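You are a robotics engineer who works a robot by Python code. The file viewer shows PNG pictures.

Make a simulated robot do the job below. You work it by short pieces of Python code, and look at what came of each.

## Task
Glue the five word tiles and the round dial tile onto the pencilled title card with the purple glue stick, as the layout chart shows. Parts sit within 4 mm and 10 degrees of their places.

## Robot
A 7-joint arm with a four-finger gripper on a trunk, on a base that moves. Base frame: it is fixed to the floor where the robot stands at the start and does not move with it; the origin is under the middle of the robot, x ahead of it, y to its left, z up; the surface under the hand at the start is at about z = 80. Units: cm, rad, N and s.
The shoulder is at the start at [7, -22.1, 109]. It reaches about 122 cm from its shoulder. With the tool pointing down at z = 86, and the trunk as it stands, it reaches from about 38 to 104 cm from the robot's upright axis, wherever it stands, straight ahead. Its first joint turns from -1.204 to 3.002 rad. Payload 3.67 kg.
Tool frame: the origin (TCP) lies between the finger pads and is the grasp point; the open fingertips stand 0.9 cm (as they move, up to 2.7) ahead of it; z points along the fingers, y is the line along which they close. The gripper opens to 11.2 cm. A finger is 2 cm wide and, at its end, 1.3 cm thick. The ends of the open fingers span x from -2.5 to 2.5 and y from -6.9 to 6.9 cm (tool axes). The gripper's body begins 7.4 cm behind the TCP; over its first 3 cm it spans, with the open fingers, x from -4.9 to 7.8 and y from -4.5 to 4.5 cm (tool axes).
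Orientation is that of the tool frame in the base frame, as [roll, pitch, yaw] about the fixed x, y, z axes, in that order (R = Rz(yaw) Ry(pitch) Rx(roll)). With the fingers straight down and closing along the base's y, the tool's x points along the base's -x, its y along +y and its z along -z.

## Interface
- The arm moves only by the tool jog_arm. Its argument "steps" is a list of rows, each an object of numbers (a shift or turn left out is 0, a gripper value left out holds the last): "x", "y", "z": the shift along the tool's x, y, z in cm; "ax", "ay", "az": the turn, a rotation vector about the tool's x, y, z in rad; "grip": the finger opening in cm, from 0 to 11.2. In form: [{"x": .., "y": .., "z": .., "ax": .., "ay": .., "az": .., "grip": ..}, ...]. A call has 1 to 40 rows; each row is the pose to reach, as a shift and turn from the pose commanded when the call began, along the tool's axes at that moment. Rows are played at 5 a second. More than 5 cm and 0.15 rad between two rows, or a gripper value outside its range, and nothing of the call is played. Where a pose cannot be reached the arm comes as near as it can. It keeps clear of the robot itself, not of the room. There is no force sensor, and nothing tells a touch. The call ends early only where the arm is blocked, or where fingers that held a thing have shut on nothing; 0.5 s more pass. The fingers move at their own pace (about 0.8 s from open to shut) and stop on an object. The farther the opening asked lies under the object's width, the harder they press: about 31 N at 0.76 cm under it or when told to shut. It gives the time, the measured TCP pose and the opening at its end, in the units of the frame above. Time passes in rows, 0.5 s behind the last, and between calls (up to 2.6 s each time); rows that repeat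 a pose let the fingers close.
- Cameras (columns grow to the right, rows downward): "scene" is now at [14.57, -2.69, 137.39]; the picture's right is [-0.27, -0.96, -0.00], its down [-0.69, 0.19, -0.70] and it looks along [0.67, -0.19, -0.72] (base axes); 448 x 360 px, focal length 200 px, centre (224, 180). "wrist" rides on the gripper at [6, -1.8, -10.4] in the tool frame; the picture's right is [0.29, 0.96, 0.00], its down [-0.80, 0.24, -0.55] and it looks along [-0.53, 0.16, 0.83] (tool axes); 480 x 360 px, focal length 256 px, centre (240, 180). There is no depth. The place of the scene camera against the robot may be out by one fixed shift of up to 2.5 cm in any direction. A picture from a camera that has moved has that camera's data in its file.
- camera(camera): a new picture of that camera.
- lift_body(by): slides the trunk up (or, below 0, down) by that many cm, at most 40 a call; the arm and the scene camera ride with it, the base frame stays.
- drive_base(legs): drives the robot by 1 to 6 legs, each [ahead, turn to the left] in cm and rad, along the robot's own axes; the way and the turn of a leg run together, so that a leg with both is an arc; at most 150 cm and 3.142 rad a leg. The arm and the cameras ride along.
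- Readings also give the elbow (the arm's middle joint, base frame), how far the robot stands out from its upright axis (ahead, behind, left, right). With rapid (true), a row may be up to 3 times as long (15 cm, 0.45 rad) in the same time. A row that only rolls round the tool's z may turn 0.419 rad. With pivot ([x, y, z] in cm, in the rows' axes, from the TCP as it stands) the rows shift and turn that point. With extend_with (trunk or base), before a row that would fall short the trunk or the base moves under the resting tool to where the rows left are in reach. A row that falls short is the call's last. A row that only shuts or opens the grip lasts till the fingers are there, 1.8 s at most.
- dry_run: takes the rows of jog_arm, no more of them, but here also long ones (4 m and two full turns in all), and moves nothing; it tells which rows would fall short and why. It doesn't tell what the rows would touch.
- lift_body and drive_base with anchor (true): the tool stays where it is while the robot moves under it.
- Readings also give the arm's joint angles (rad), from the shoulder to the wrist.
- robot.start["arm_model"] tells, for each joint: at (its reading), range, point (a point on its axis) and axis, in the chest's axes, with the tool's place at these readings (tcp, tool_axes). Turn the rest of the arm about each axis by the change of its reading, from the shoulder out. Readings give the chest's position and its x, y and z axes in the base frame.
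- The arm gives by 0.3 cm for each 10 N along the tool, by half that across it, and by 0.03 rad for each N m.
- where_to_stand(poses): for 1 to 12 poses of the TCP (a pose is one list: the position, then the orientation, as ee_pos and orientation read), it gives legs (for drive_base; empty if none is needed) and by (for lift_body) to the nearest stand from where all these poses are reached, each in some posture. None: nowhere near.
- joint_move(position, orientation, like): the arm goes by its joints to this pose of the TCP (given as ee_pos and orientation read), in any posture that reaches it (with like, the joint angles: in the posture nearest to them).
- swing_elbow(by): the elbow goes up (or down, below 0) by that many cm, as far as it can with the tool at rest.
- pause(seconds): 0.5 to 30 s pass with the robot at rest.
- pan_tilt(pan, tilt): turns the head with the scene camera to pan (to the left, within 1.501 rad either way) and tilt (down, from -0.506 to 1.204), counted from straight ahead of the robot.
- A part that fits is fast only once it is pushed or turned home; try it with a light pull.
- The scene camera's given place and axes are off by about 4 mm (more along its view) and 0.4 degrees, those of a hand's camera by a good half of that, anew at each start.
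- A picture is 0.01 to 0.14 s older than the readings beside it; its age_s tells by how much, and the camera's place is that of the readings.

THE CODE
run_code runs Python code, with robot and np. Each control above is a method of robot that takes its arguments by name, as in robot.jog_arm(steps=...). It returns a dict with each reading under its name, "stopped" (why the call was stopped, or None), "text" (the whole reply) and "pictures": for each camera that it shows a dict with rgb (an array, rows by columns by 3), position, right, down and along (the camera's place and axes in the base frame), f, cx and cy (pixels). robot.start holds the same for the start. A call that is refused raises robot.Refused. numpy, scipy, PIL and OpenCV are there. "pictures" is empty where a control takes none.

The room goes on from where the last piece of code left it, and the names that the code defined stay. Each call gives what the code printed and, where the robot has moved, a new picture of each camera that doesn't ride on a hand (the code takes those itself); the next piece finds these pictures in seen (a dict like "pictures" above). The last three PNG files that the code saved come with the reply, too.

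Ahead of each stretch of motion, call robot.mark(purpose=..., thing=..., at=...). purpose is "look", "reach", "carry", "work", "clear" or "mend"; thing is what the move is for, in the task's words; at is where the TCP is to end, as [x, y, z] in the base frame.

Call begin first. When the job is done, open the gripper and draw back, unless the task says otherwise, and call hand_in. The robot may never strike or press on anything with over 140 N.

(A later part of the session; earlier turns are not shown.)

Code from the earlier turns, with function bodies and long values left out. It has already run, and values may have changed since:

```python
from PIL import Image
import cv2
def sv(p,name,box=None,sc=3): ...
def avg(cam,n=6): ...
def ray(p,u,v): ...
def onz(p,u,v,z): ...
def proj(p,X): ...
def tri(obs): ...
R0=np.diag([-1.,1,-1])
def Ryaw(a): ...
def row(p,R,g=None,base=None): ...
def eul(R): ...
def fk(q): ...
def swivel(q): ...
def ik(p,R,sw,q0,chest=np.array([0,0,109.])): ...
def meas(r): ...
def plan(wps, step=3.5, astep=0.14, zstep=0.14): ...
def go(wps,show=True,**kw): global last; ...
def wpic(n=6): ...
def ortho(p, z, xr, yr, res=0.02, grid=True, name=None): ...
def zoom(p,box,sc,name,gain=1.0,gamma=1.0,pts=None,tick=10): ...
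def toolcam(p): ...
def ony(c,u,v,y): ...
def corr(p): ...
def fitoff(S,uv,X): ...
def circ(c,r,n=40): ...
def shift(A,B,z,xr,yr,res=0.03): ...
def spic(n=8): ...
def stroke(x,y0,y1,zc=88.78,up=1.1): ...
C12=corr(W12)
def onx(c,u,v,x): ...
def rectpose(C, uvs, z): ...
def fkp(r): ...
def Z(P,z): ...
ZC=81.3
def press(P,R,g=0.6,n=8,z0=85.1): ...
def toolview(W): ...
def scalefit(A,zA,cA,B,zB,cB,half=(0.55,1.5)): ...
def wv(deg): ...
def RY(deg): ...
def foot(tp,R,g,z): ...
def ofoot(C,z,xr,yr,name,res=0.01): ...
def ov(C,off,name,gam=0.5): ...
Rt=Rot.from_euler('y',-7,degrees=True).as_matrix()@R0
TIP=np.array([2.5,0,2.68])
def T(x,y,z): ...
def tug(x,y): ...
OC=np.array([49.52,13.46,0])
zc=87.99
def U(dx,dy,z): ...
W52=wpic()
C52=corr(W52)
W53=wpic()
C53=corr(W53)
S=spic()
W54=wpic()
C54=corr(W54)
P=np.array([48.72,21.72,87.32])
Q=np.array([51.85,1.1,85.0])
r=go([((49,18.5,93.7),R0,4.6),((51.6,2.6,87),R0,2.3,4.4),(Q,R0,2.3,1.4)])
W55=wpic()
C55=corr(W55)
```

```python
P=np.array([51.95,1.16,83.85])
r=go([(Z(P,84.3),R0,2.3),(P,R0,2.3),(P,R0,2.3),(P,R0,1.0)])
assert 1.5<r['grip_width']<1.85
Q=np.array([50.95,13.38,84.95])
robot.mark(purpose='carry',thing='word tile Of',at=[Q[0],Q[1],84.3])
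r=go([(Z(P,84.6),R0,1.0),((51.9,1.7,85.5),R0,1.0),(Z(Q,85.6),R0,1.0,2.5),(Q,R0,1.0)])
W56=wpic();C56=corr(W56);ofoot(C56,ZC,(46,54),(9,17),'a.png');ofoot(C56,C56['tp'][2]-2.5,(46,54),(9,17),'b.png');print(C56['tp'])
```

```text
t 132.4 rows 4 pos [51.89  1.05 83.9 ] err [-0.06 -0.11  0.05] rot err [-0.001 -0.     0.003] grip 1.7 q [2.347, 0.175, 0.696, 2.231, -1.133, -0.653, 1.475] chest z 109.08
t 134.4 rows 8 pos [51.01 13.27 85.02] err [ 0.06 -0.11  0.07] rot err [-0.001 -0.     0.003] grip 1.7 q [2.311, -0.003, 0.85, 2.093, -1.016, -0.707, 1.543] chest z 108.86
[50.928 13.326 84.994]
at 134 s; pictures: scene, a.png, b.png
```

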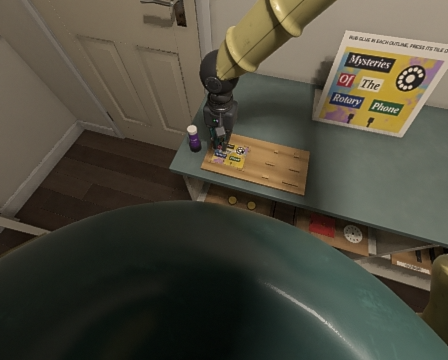

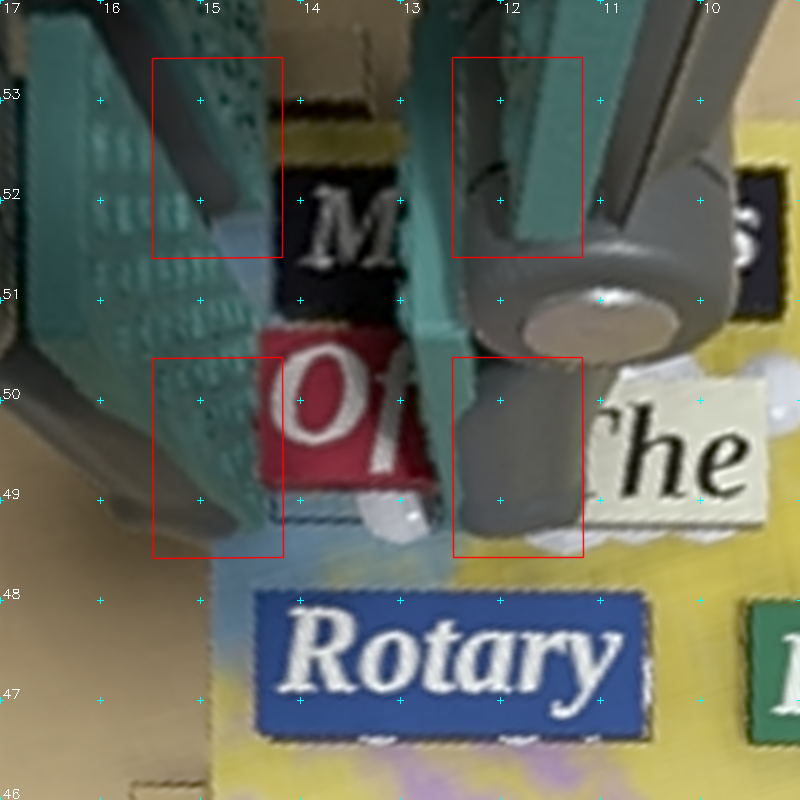

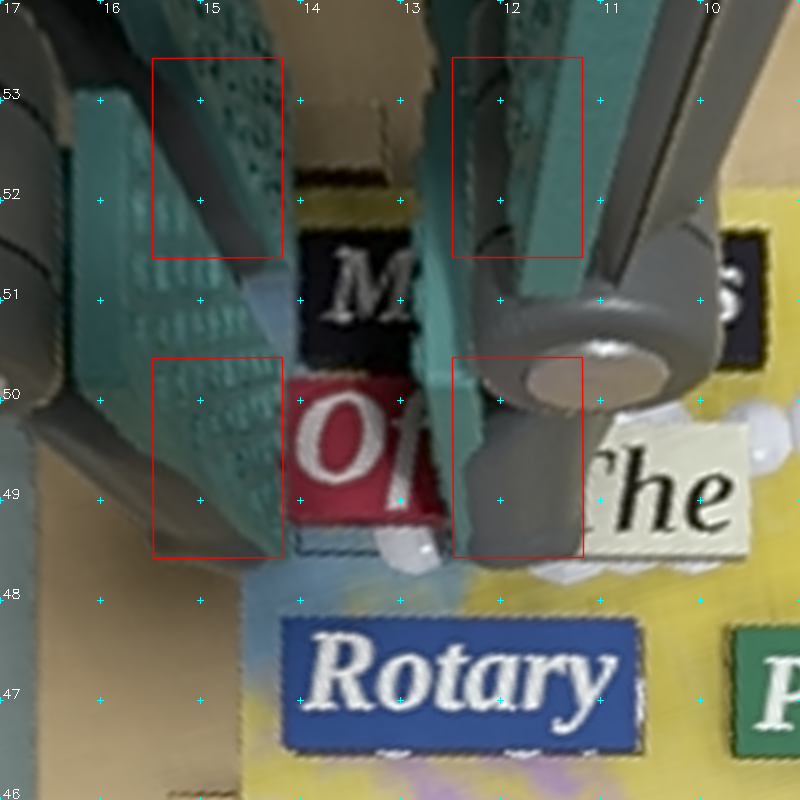

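```python
P=Z(Q+[-0.06,0.08,0],84.28)
r=go([(Z(P,84.5),R0,1.0),(P,R0,1.0),(P,R0,1.0),(P,R0,2.2),(Z(P,85.1),R0,2.2)])
W57=wpic();C57=corr(W57);ortho(C57,81.6,(46,54),(9,17),0.008,name='a.png');print(C57['tp'])
```

```text
t 136.0 rows 5 pos [50.89 13.41 85.05] err [ 0.   -0.05 -0.05] rot err [-0.001 -0.002  0.005] grip 2.22 q [2.318, -0.007, 0.85, 2.093, -1.011, -0.705, 1.541] chest z 108.86
[50.848 13.445 85.091]
at 136 s; pictures: scene, a.png
```

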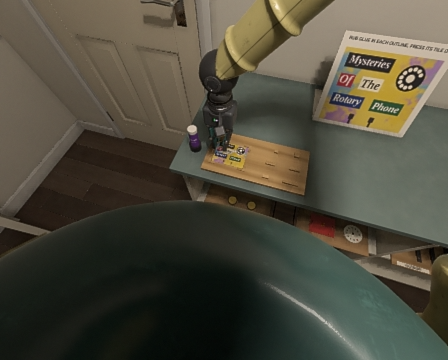

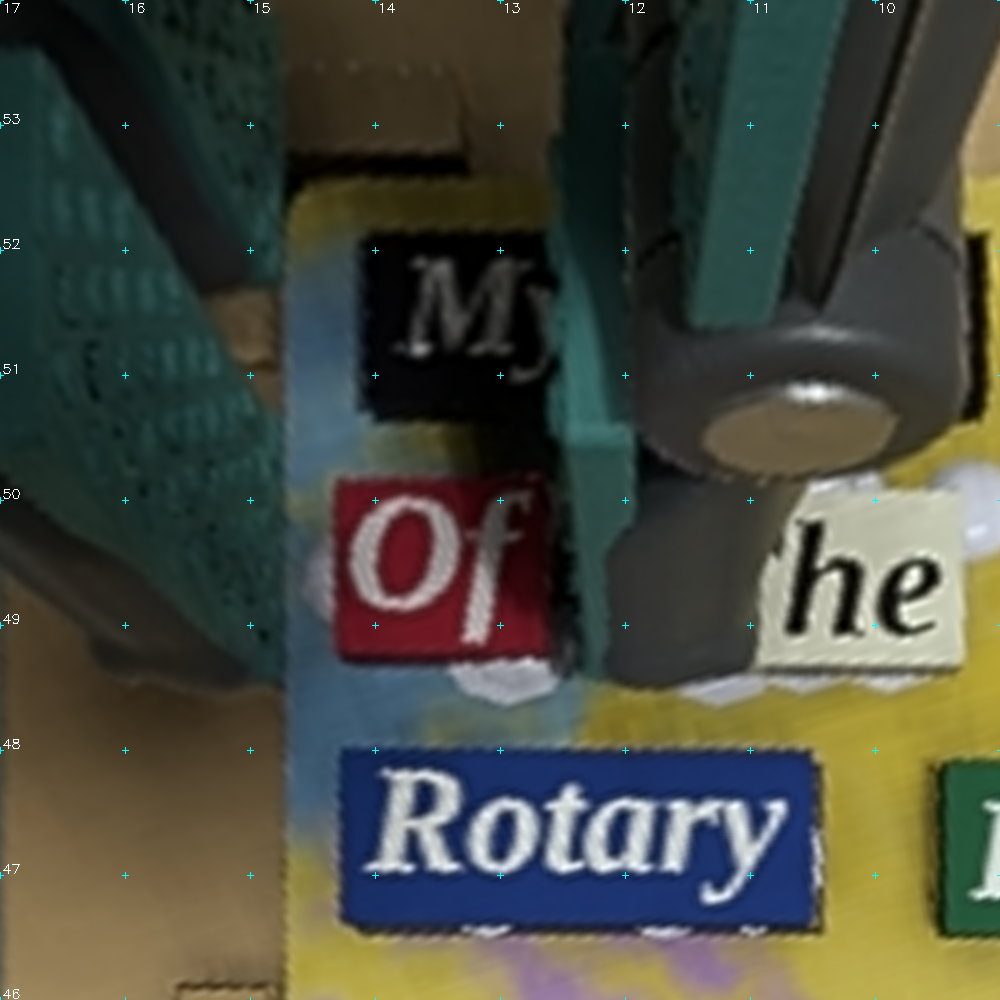

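```python
robot.mark(purpose='work',thing='word tile Of',at=list(T(49.5,13.47,81.6)))
x,y=49.5,13.47
r=go([(T(x,y,82.4),Rt,0.0),(T(x,y,82.2),Rt,0.0),(T(x,y,81.8),Rt,0.0)]+[(T(x,y,81.2),Rt,0.0)]*8)
W58=wpic();C58=corr(W58);ortho(C58,81.6,(46,52),(10,17),0.008,name='a.png')
r=go([(T(x,y,81.42),Rt,0.0),(T(x,y-0.4,81.42),Rt,0.0,0.21)])
W59=wpic();C59=corr(W59);ortho(C59,81.6,(46,52),(10,17),0.008,name='b.png')
print(C58['tp']+C58['tR']@TIP,C59['tp']+C59['tR']@TIP)
print('Of',shift(C58,C59,81.6,(48.65,49.25),(12.5,14.5),0.015),'Rotary',shift(C58,C59,81.6,(46.5,48.1),(11,14.4),0.015))
```

```text
t 138.2 rows 11 pos [51.74 13.38 84.3 ] err [ 0.085 -0.09   0.135] rot err [0.002 0.01  0.003] grip 0.0 q [2.386, -0.084, 0.798, 2.124, -1.119, -0.602, 1.665] chest z 109.02
t 139.1 rows 3 pos [51.53 13.14 84.51] err [-0.125  0.07   0.125] rot err [0.001 0.004 0.002] grip 0.0 q [2.391, -0.08, 0.792, 2.131, -1.124, -0.593, 1.669] chest z 109.02
[49.445 13.373 81.427] [49.385 13.068 81.568]
Of [-0.063 -0.022  0.922] Rotary [-0.071 -0.025  0.967]
at 139 s; pictures: scene, a.png, b.png
```

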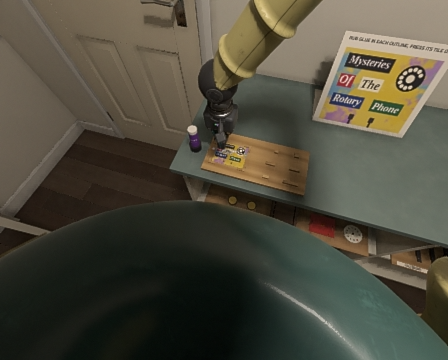

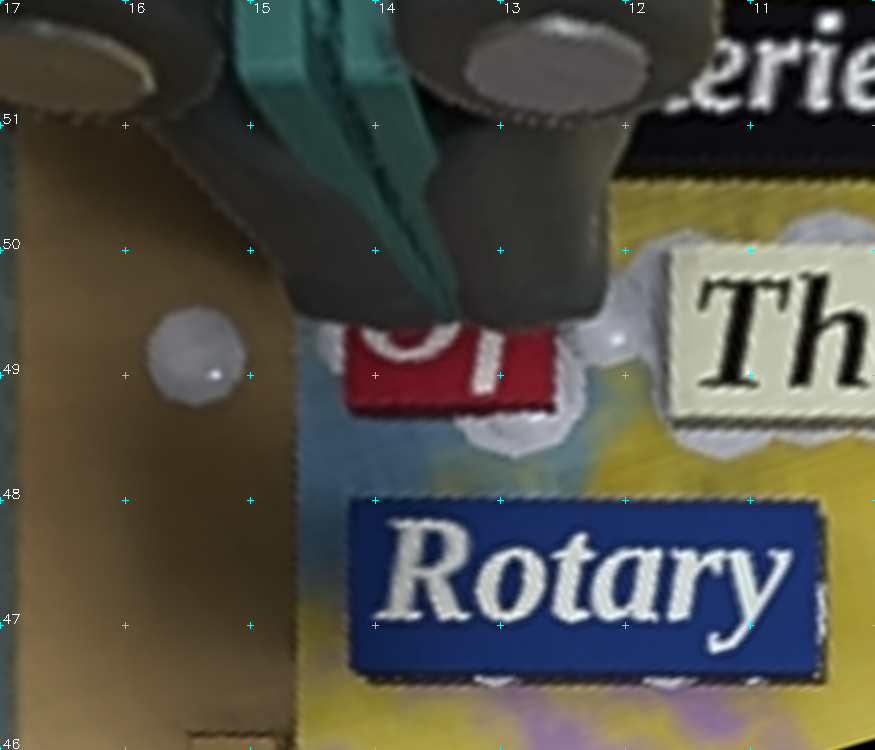

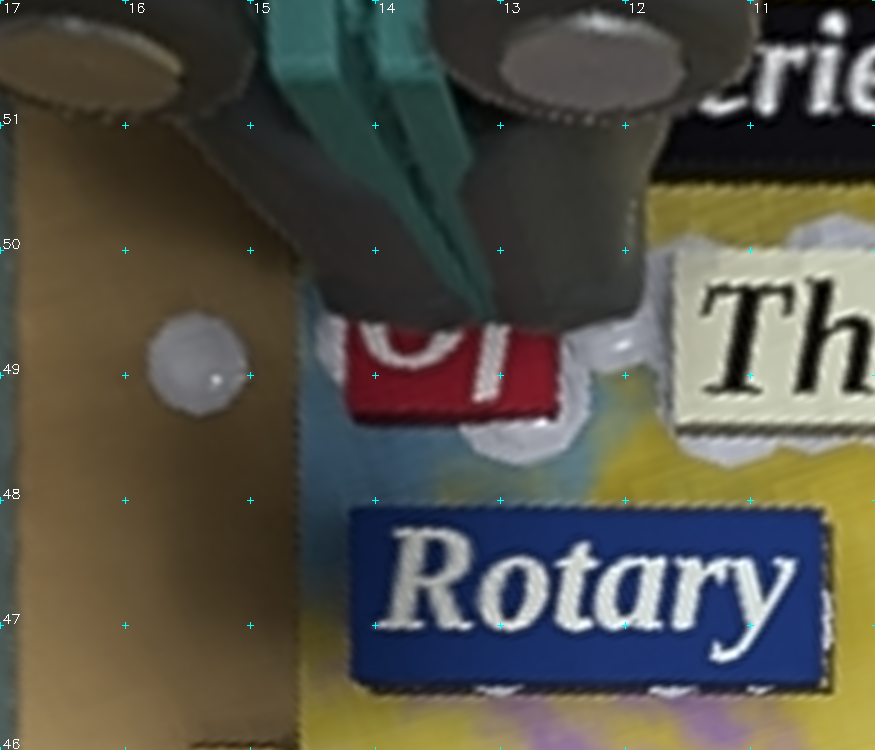

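```python
robot.mark(purpose='clear',thing='title card',at=[49.5,10.5,94])
r=go([(T(x,y-0.35,82.8),Rt,None),((51.2,12.5,88),Rt,None),((49.5,10.5,94),R0,11.2,2.3)])
W60=wpic(10);C60=corr(W60);zoom(C60,(0,0,480,300),3,'a.png',gamma=0.85,tick=80)
s=np.array([shift(C12,C60,81.3,(44.7,46.3),(11.6,14.6)),shift(C12,C60,81.3,(47.6,49),(4.9,5.8),0.02)]);print(s)
off=s[:,:2].mean(0)
# outline corners as seen before any tile was laid (C12 map, z 81.4), brought to the card's plane
def oc(px,py):
    X=np.array([55-py*0.0125,17-px*0.0125,81.4]);return onz(C12,*proj(C12,X),81.3)[:2]+off
im=ortho(C60,81.6,(43,55),(3,17),0.01,grid=False).copy()
px=lambda X:(int(round((17-X[1])/0.01)),int(round((55-X[0])/0.01)))
for b in [(221,220,614,329),(221,388,355,497),(419,388,607,497),(222,563,521,672),(608,563,884,672)]:
    cv2.rectangle(im,px(oc(*b[:2])),px(oc(*b[2:])),(255,0,255),1)
cv2.circle(im,px(oc(808,348)),134,(255,0,255),1,cv2.LINE_AA);Image.fromarray(im).save('b.png')
S=spic();sv(S,'c.png',(160,20,448,210),4)
```

```text
t 140.6 rows 5 pos [49.42 10.43 94.07] err [-0.08 -0.07  0.07] rot err [-0.001 -0.003  0.005] grip 11.19 q [2.426, 0.134, 0.934, 2.154, -0.918, -0.84, 1.468] chest z 108.91
[[ 0.039  0.003  0.9  ]
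 [ 0.026 -0.007  0.779]]
at 141 s; pictures: scene, a.png, b.png, c.png
```

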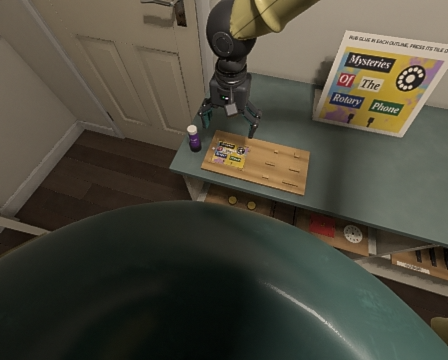

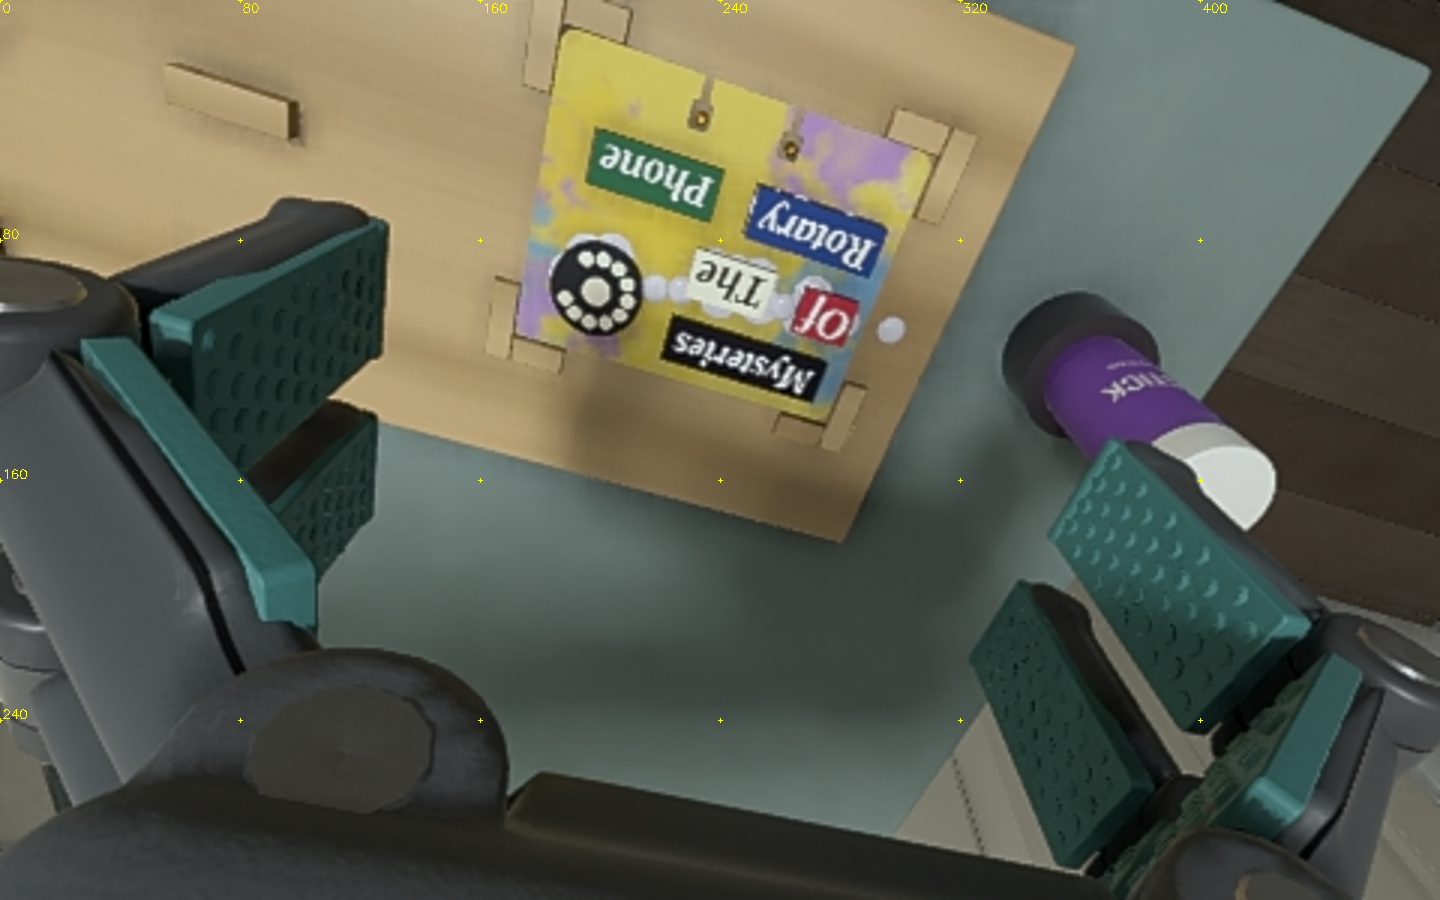

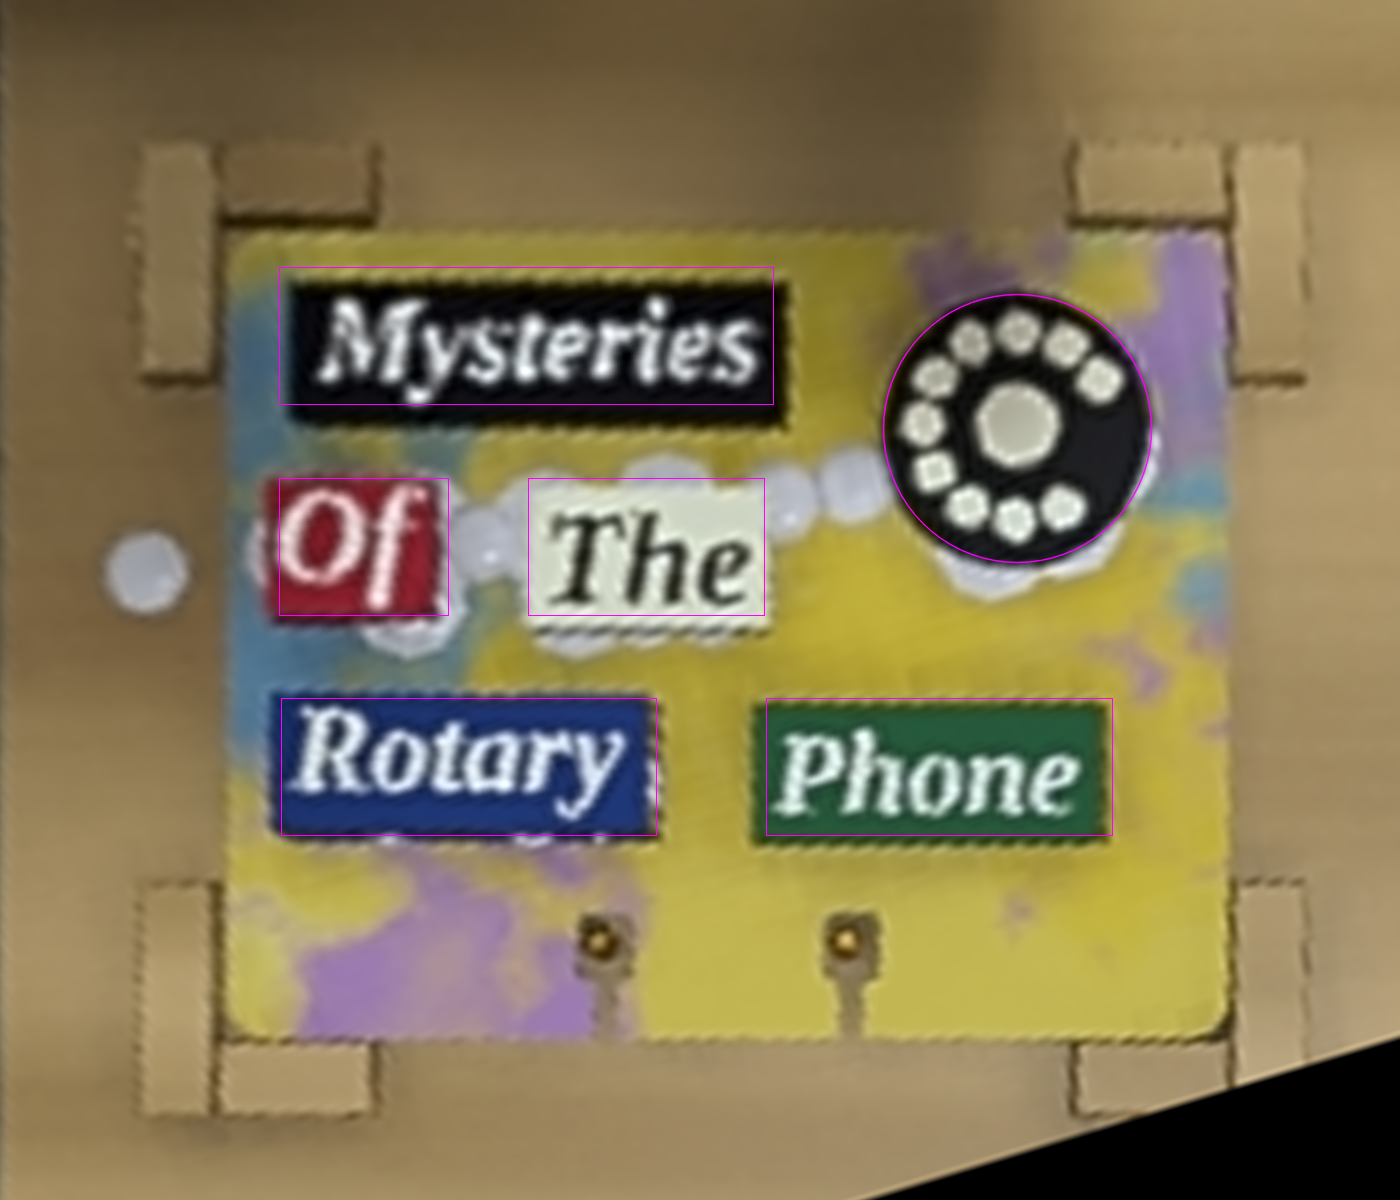

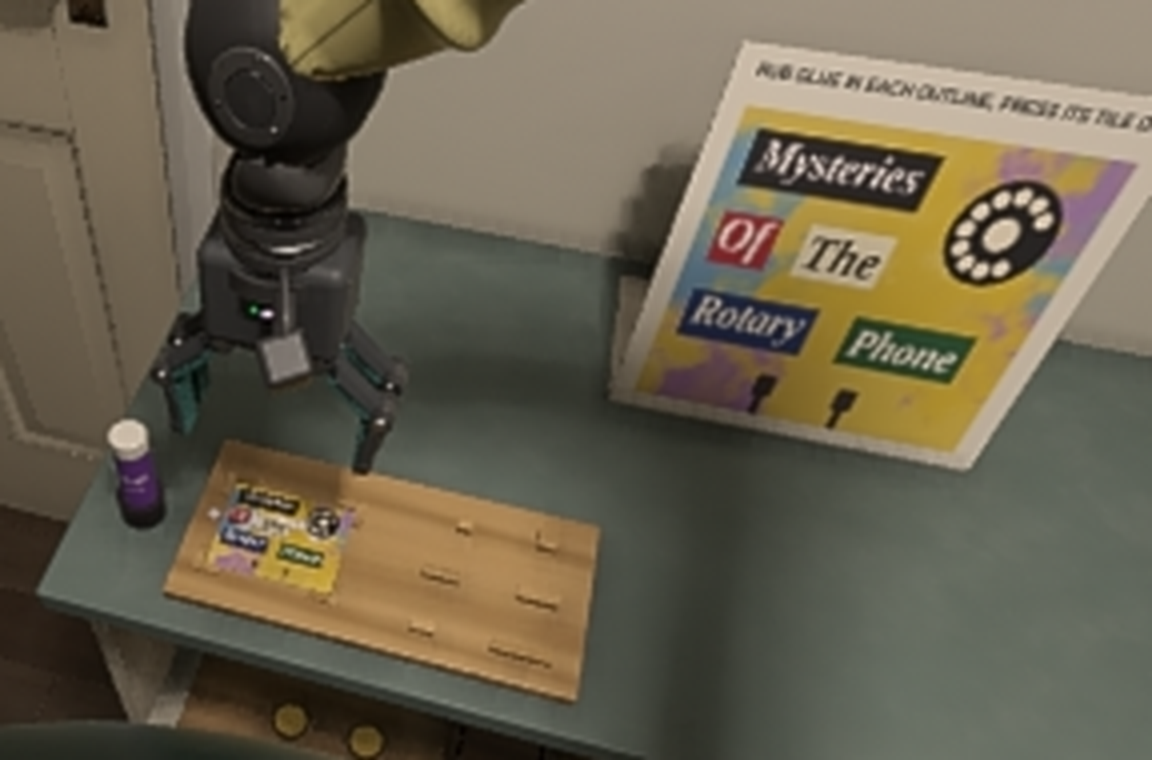

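Request:
hand_in()

```text
Handed in.
```

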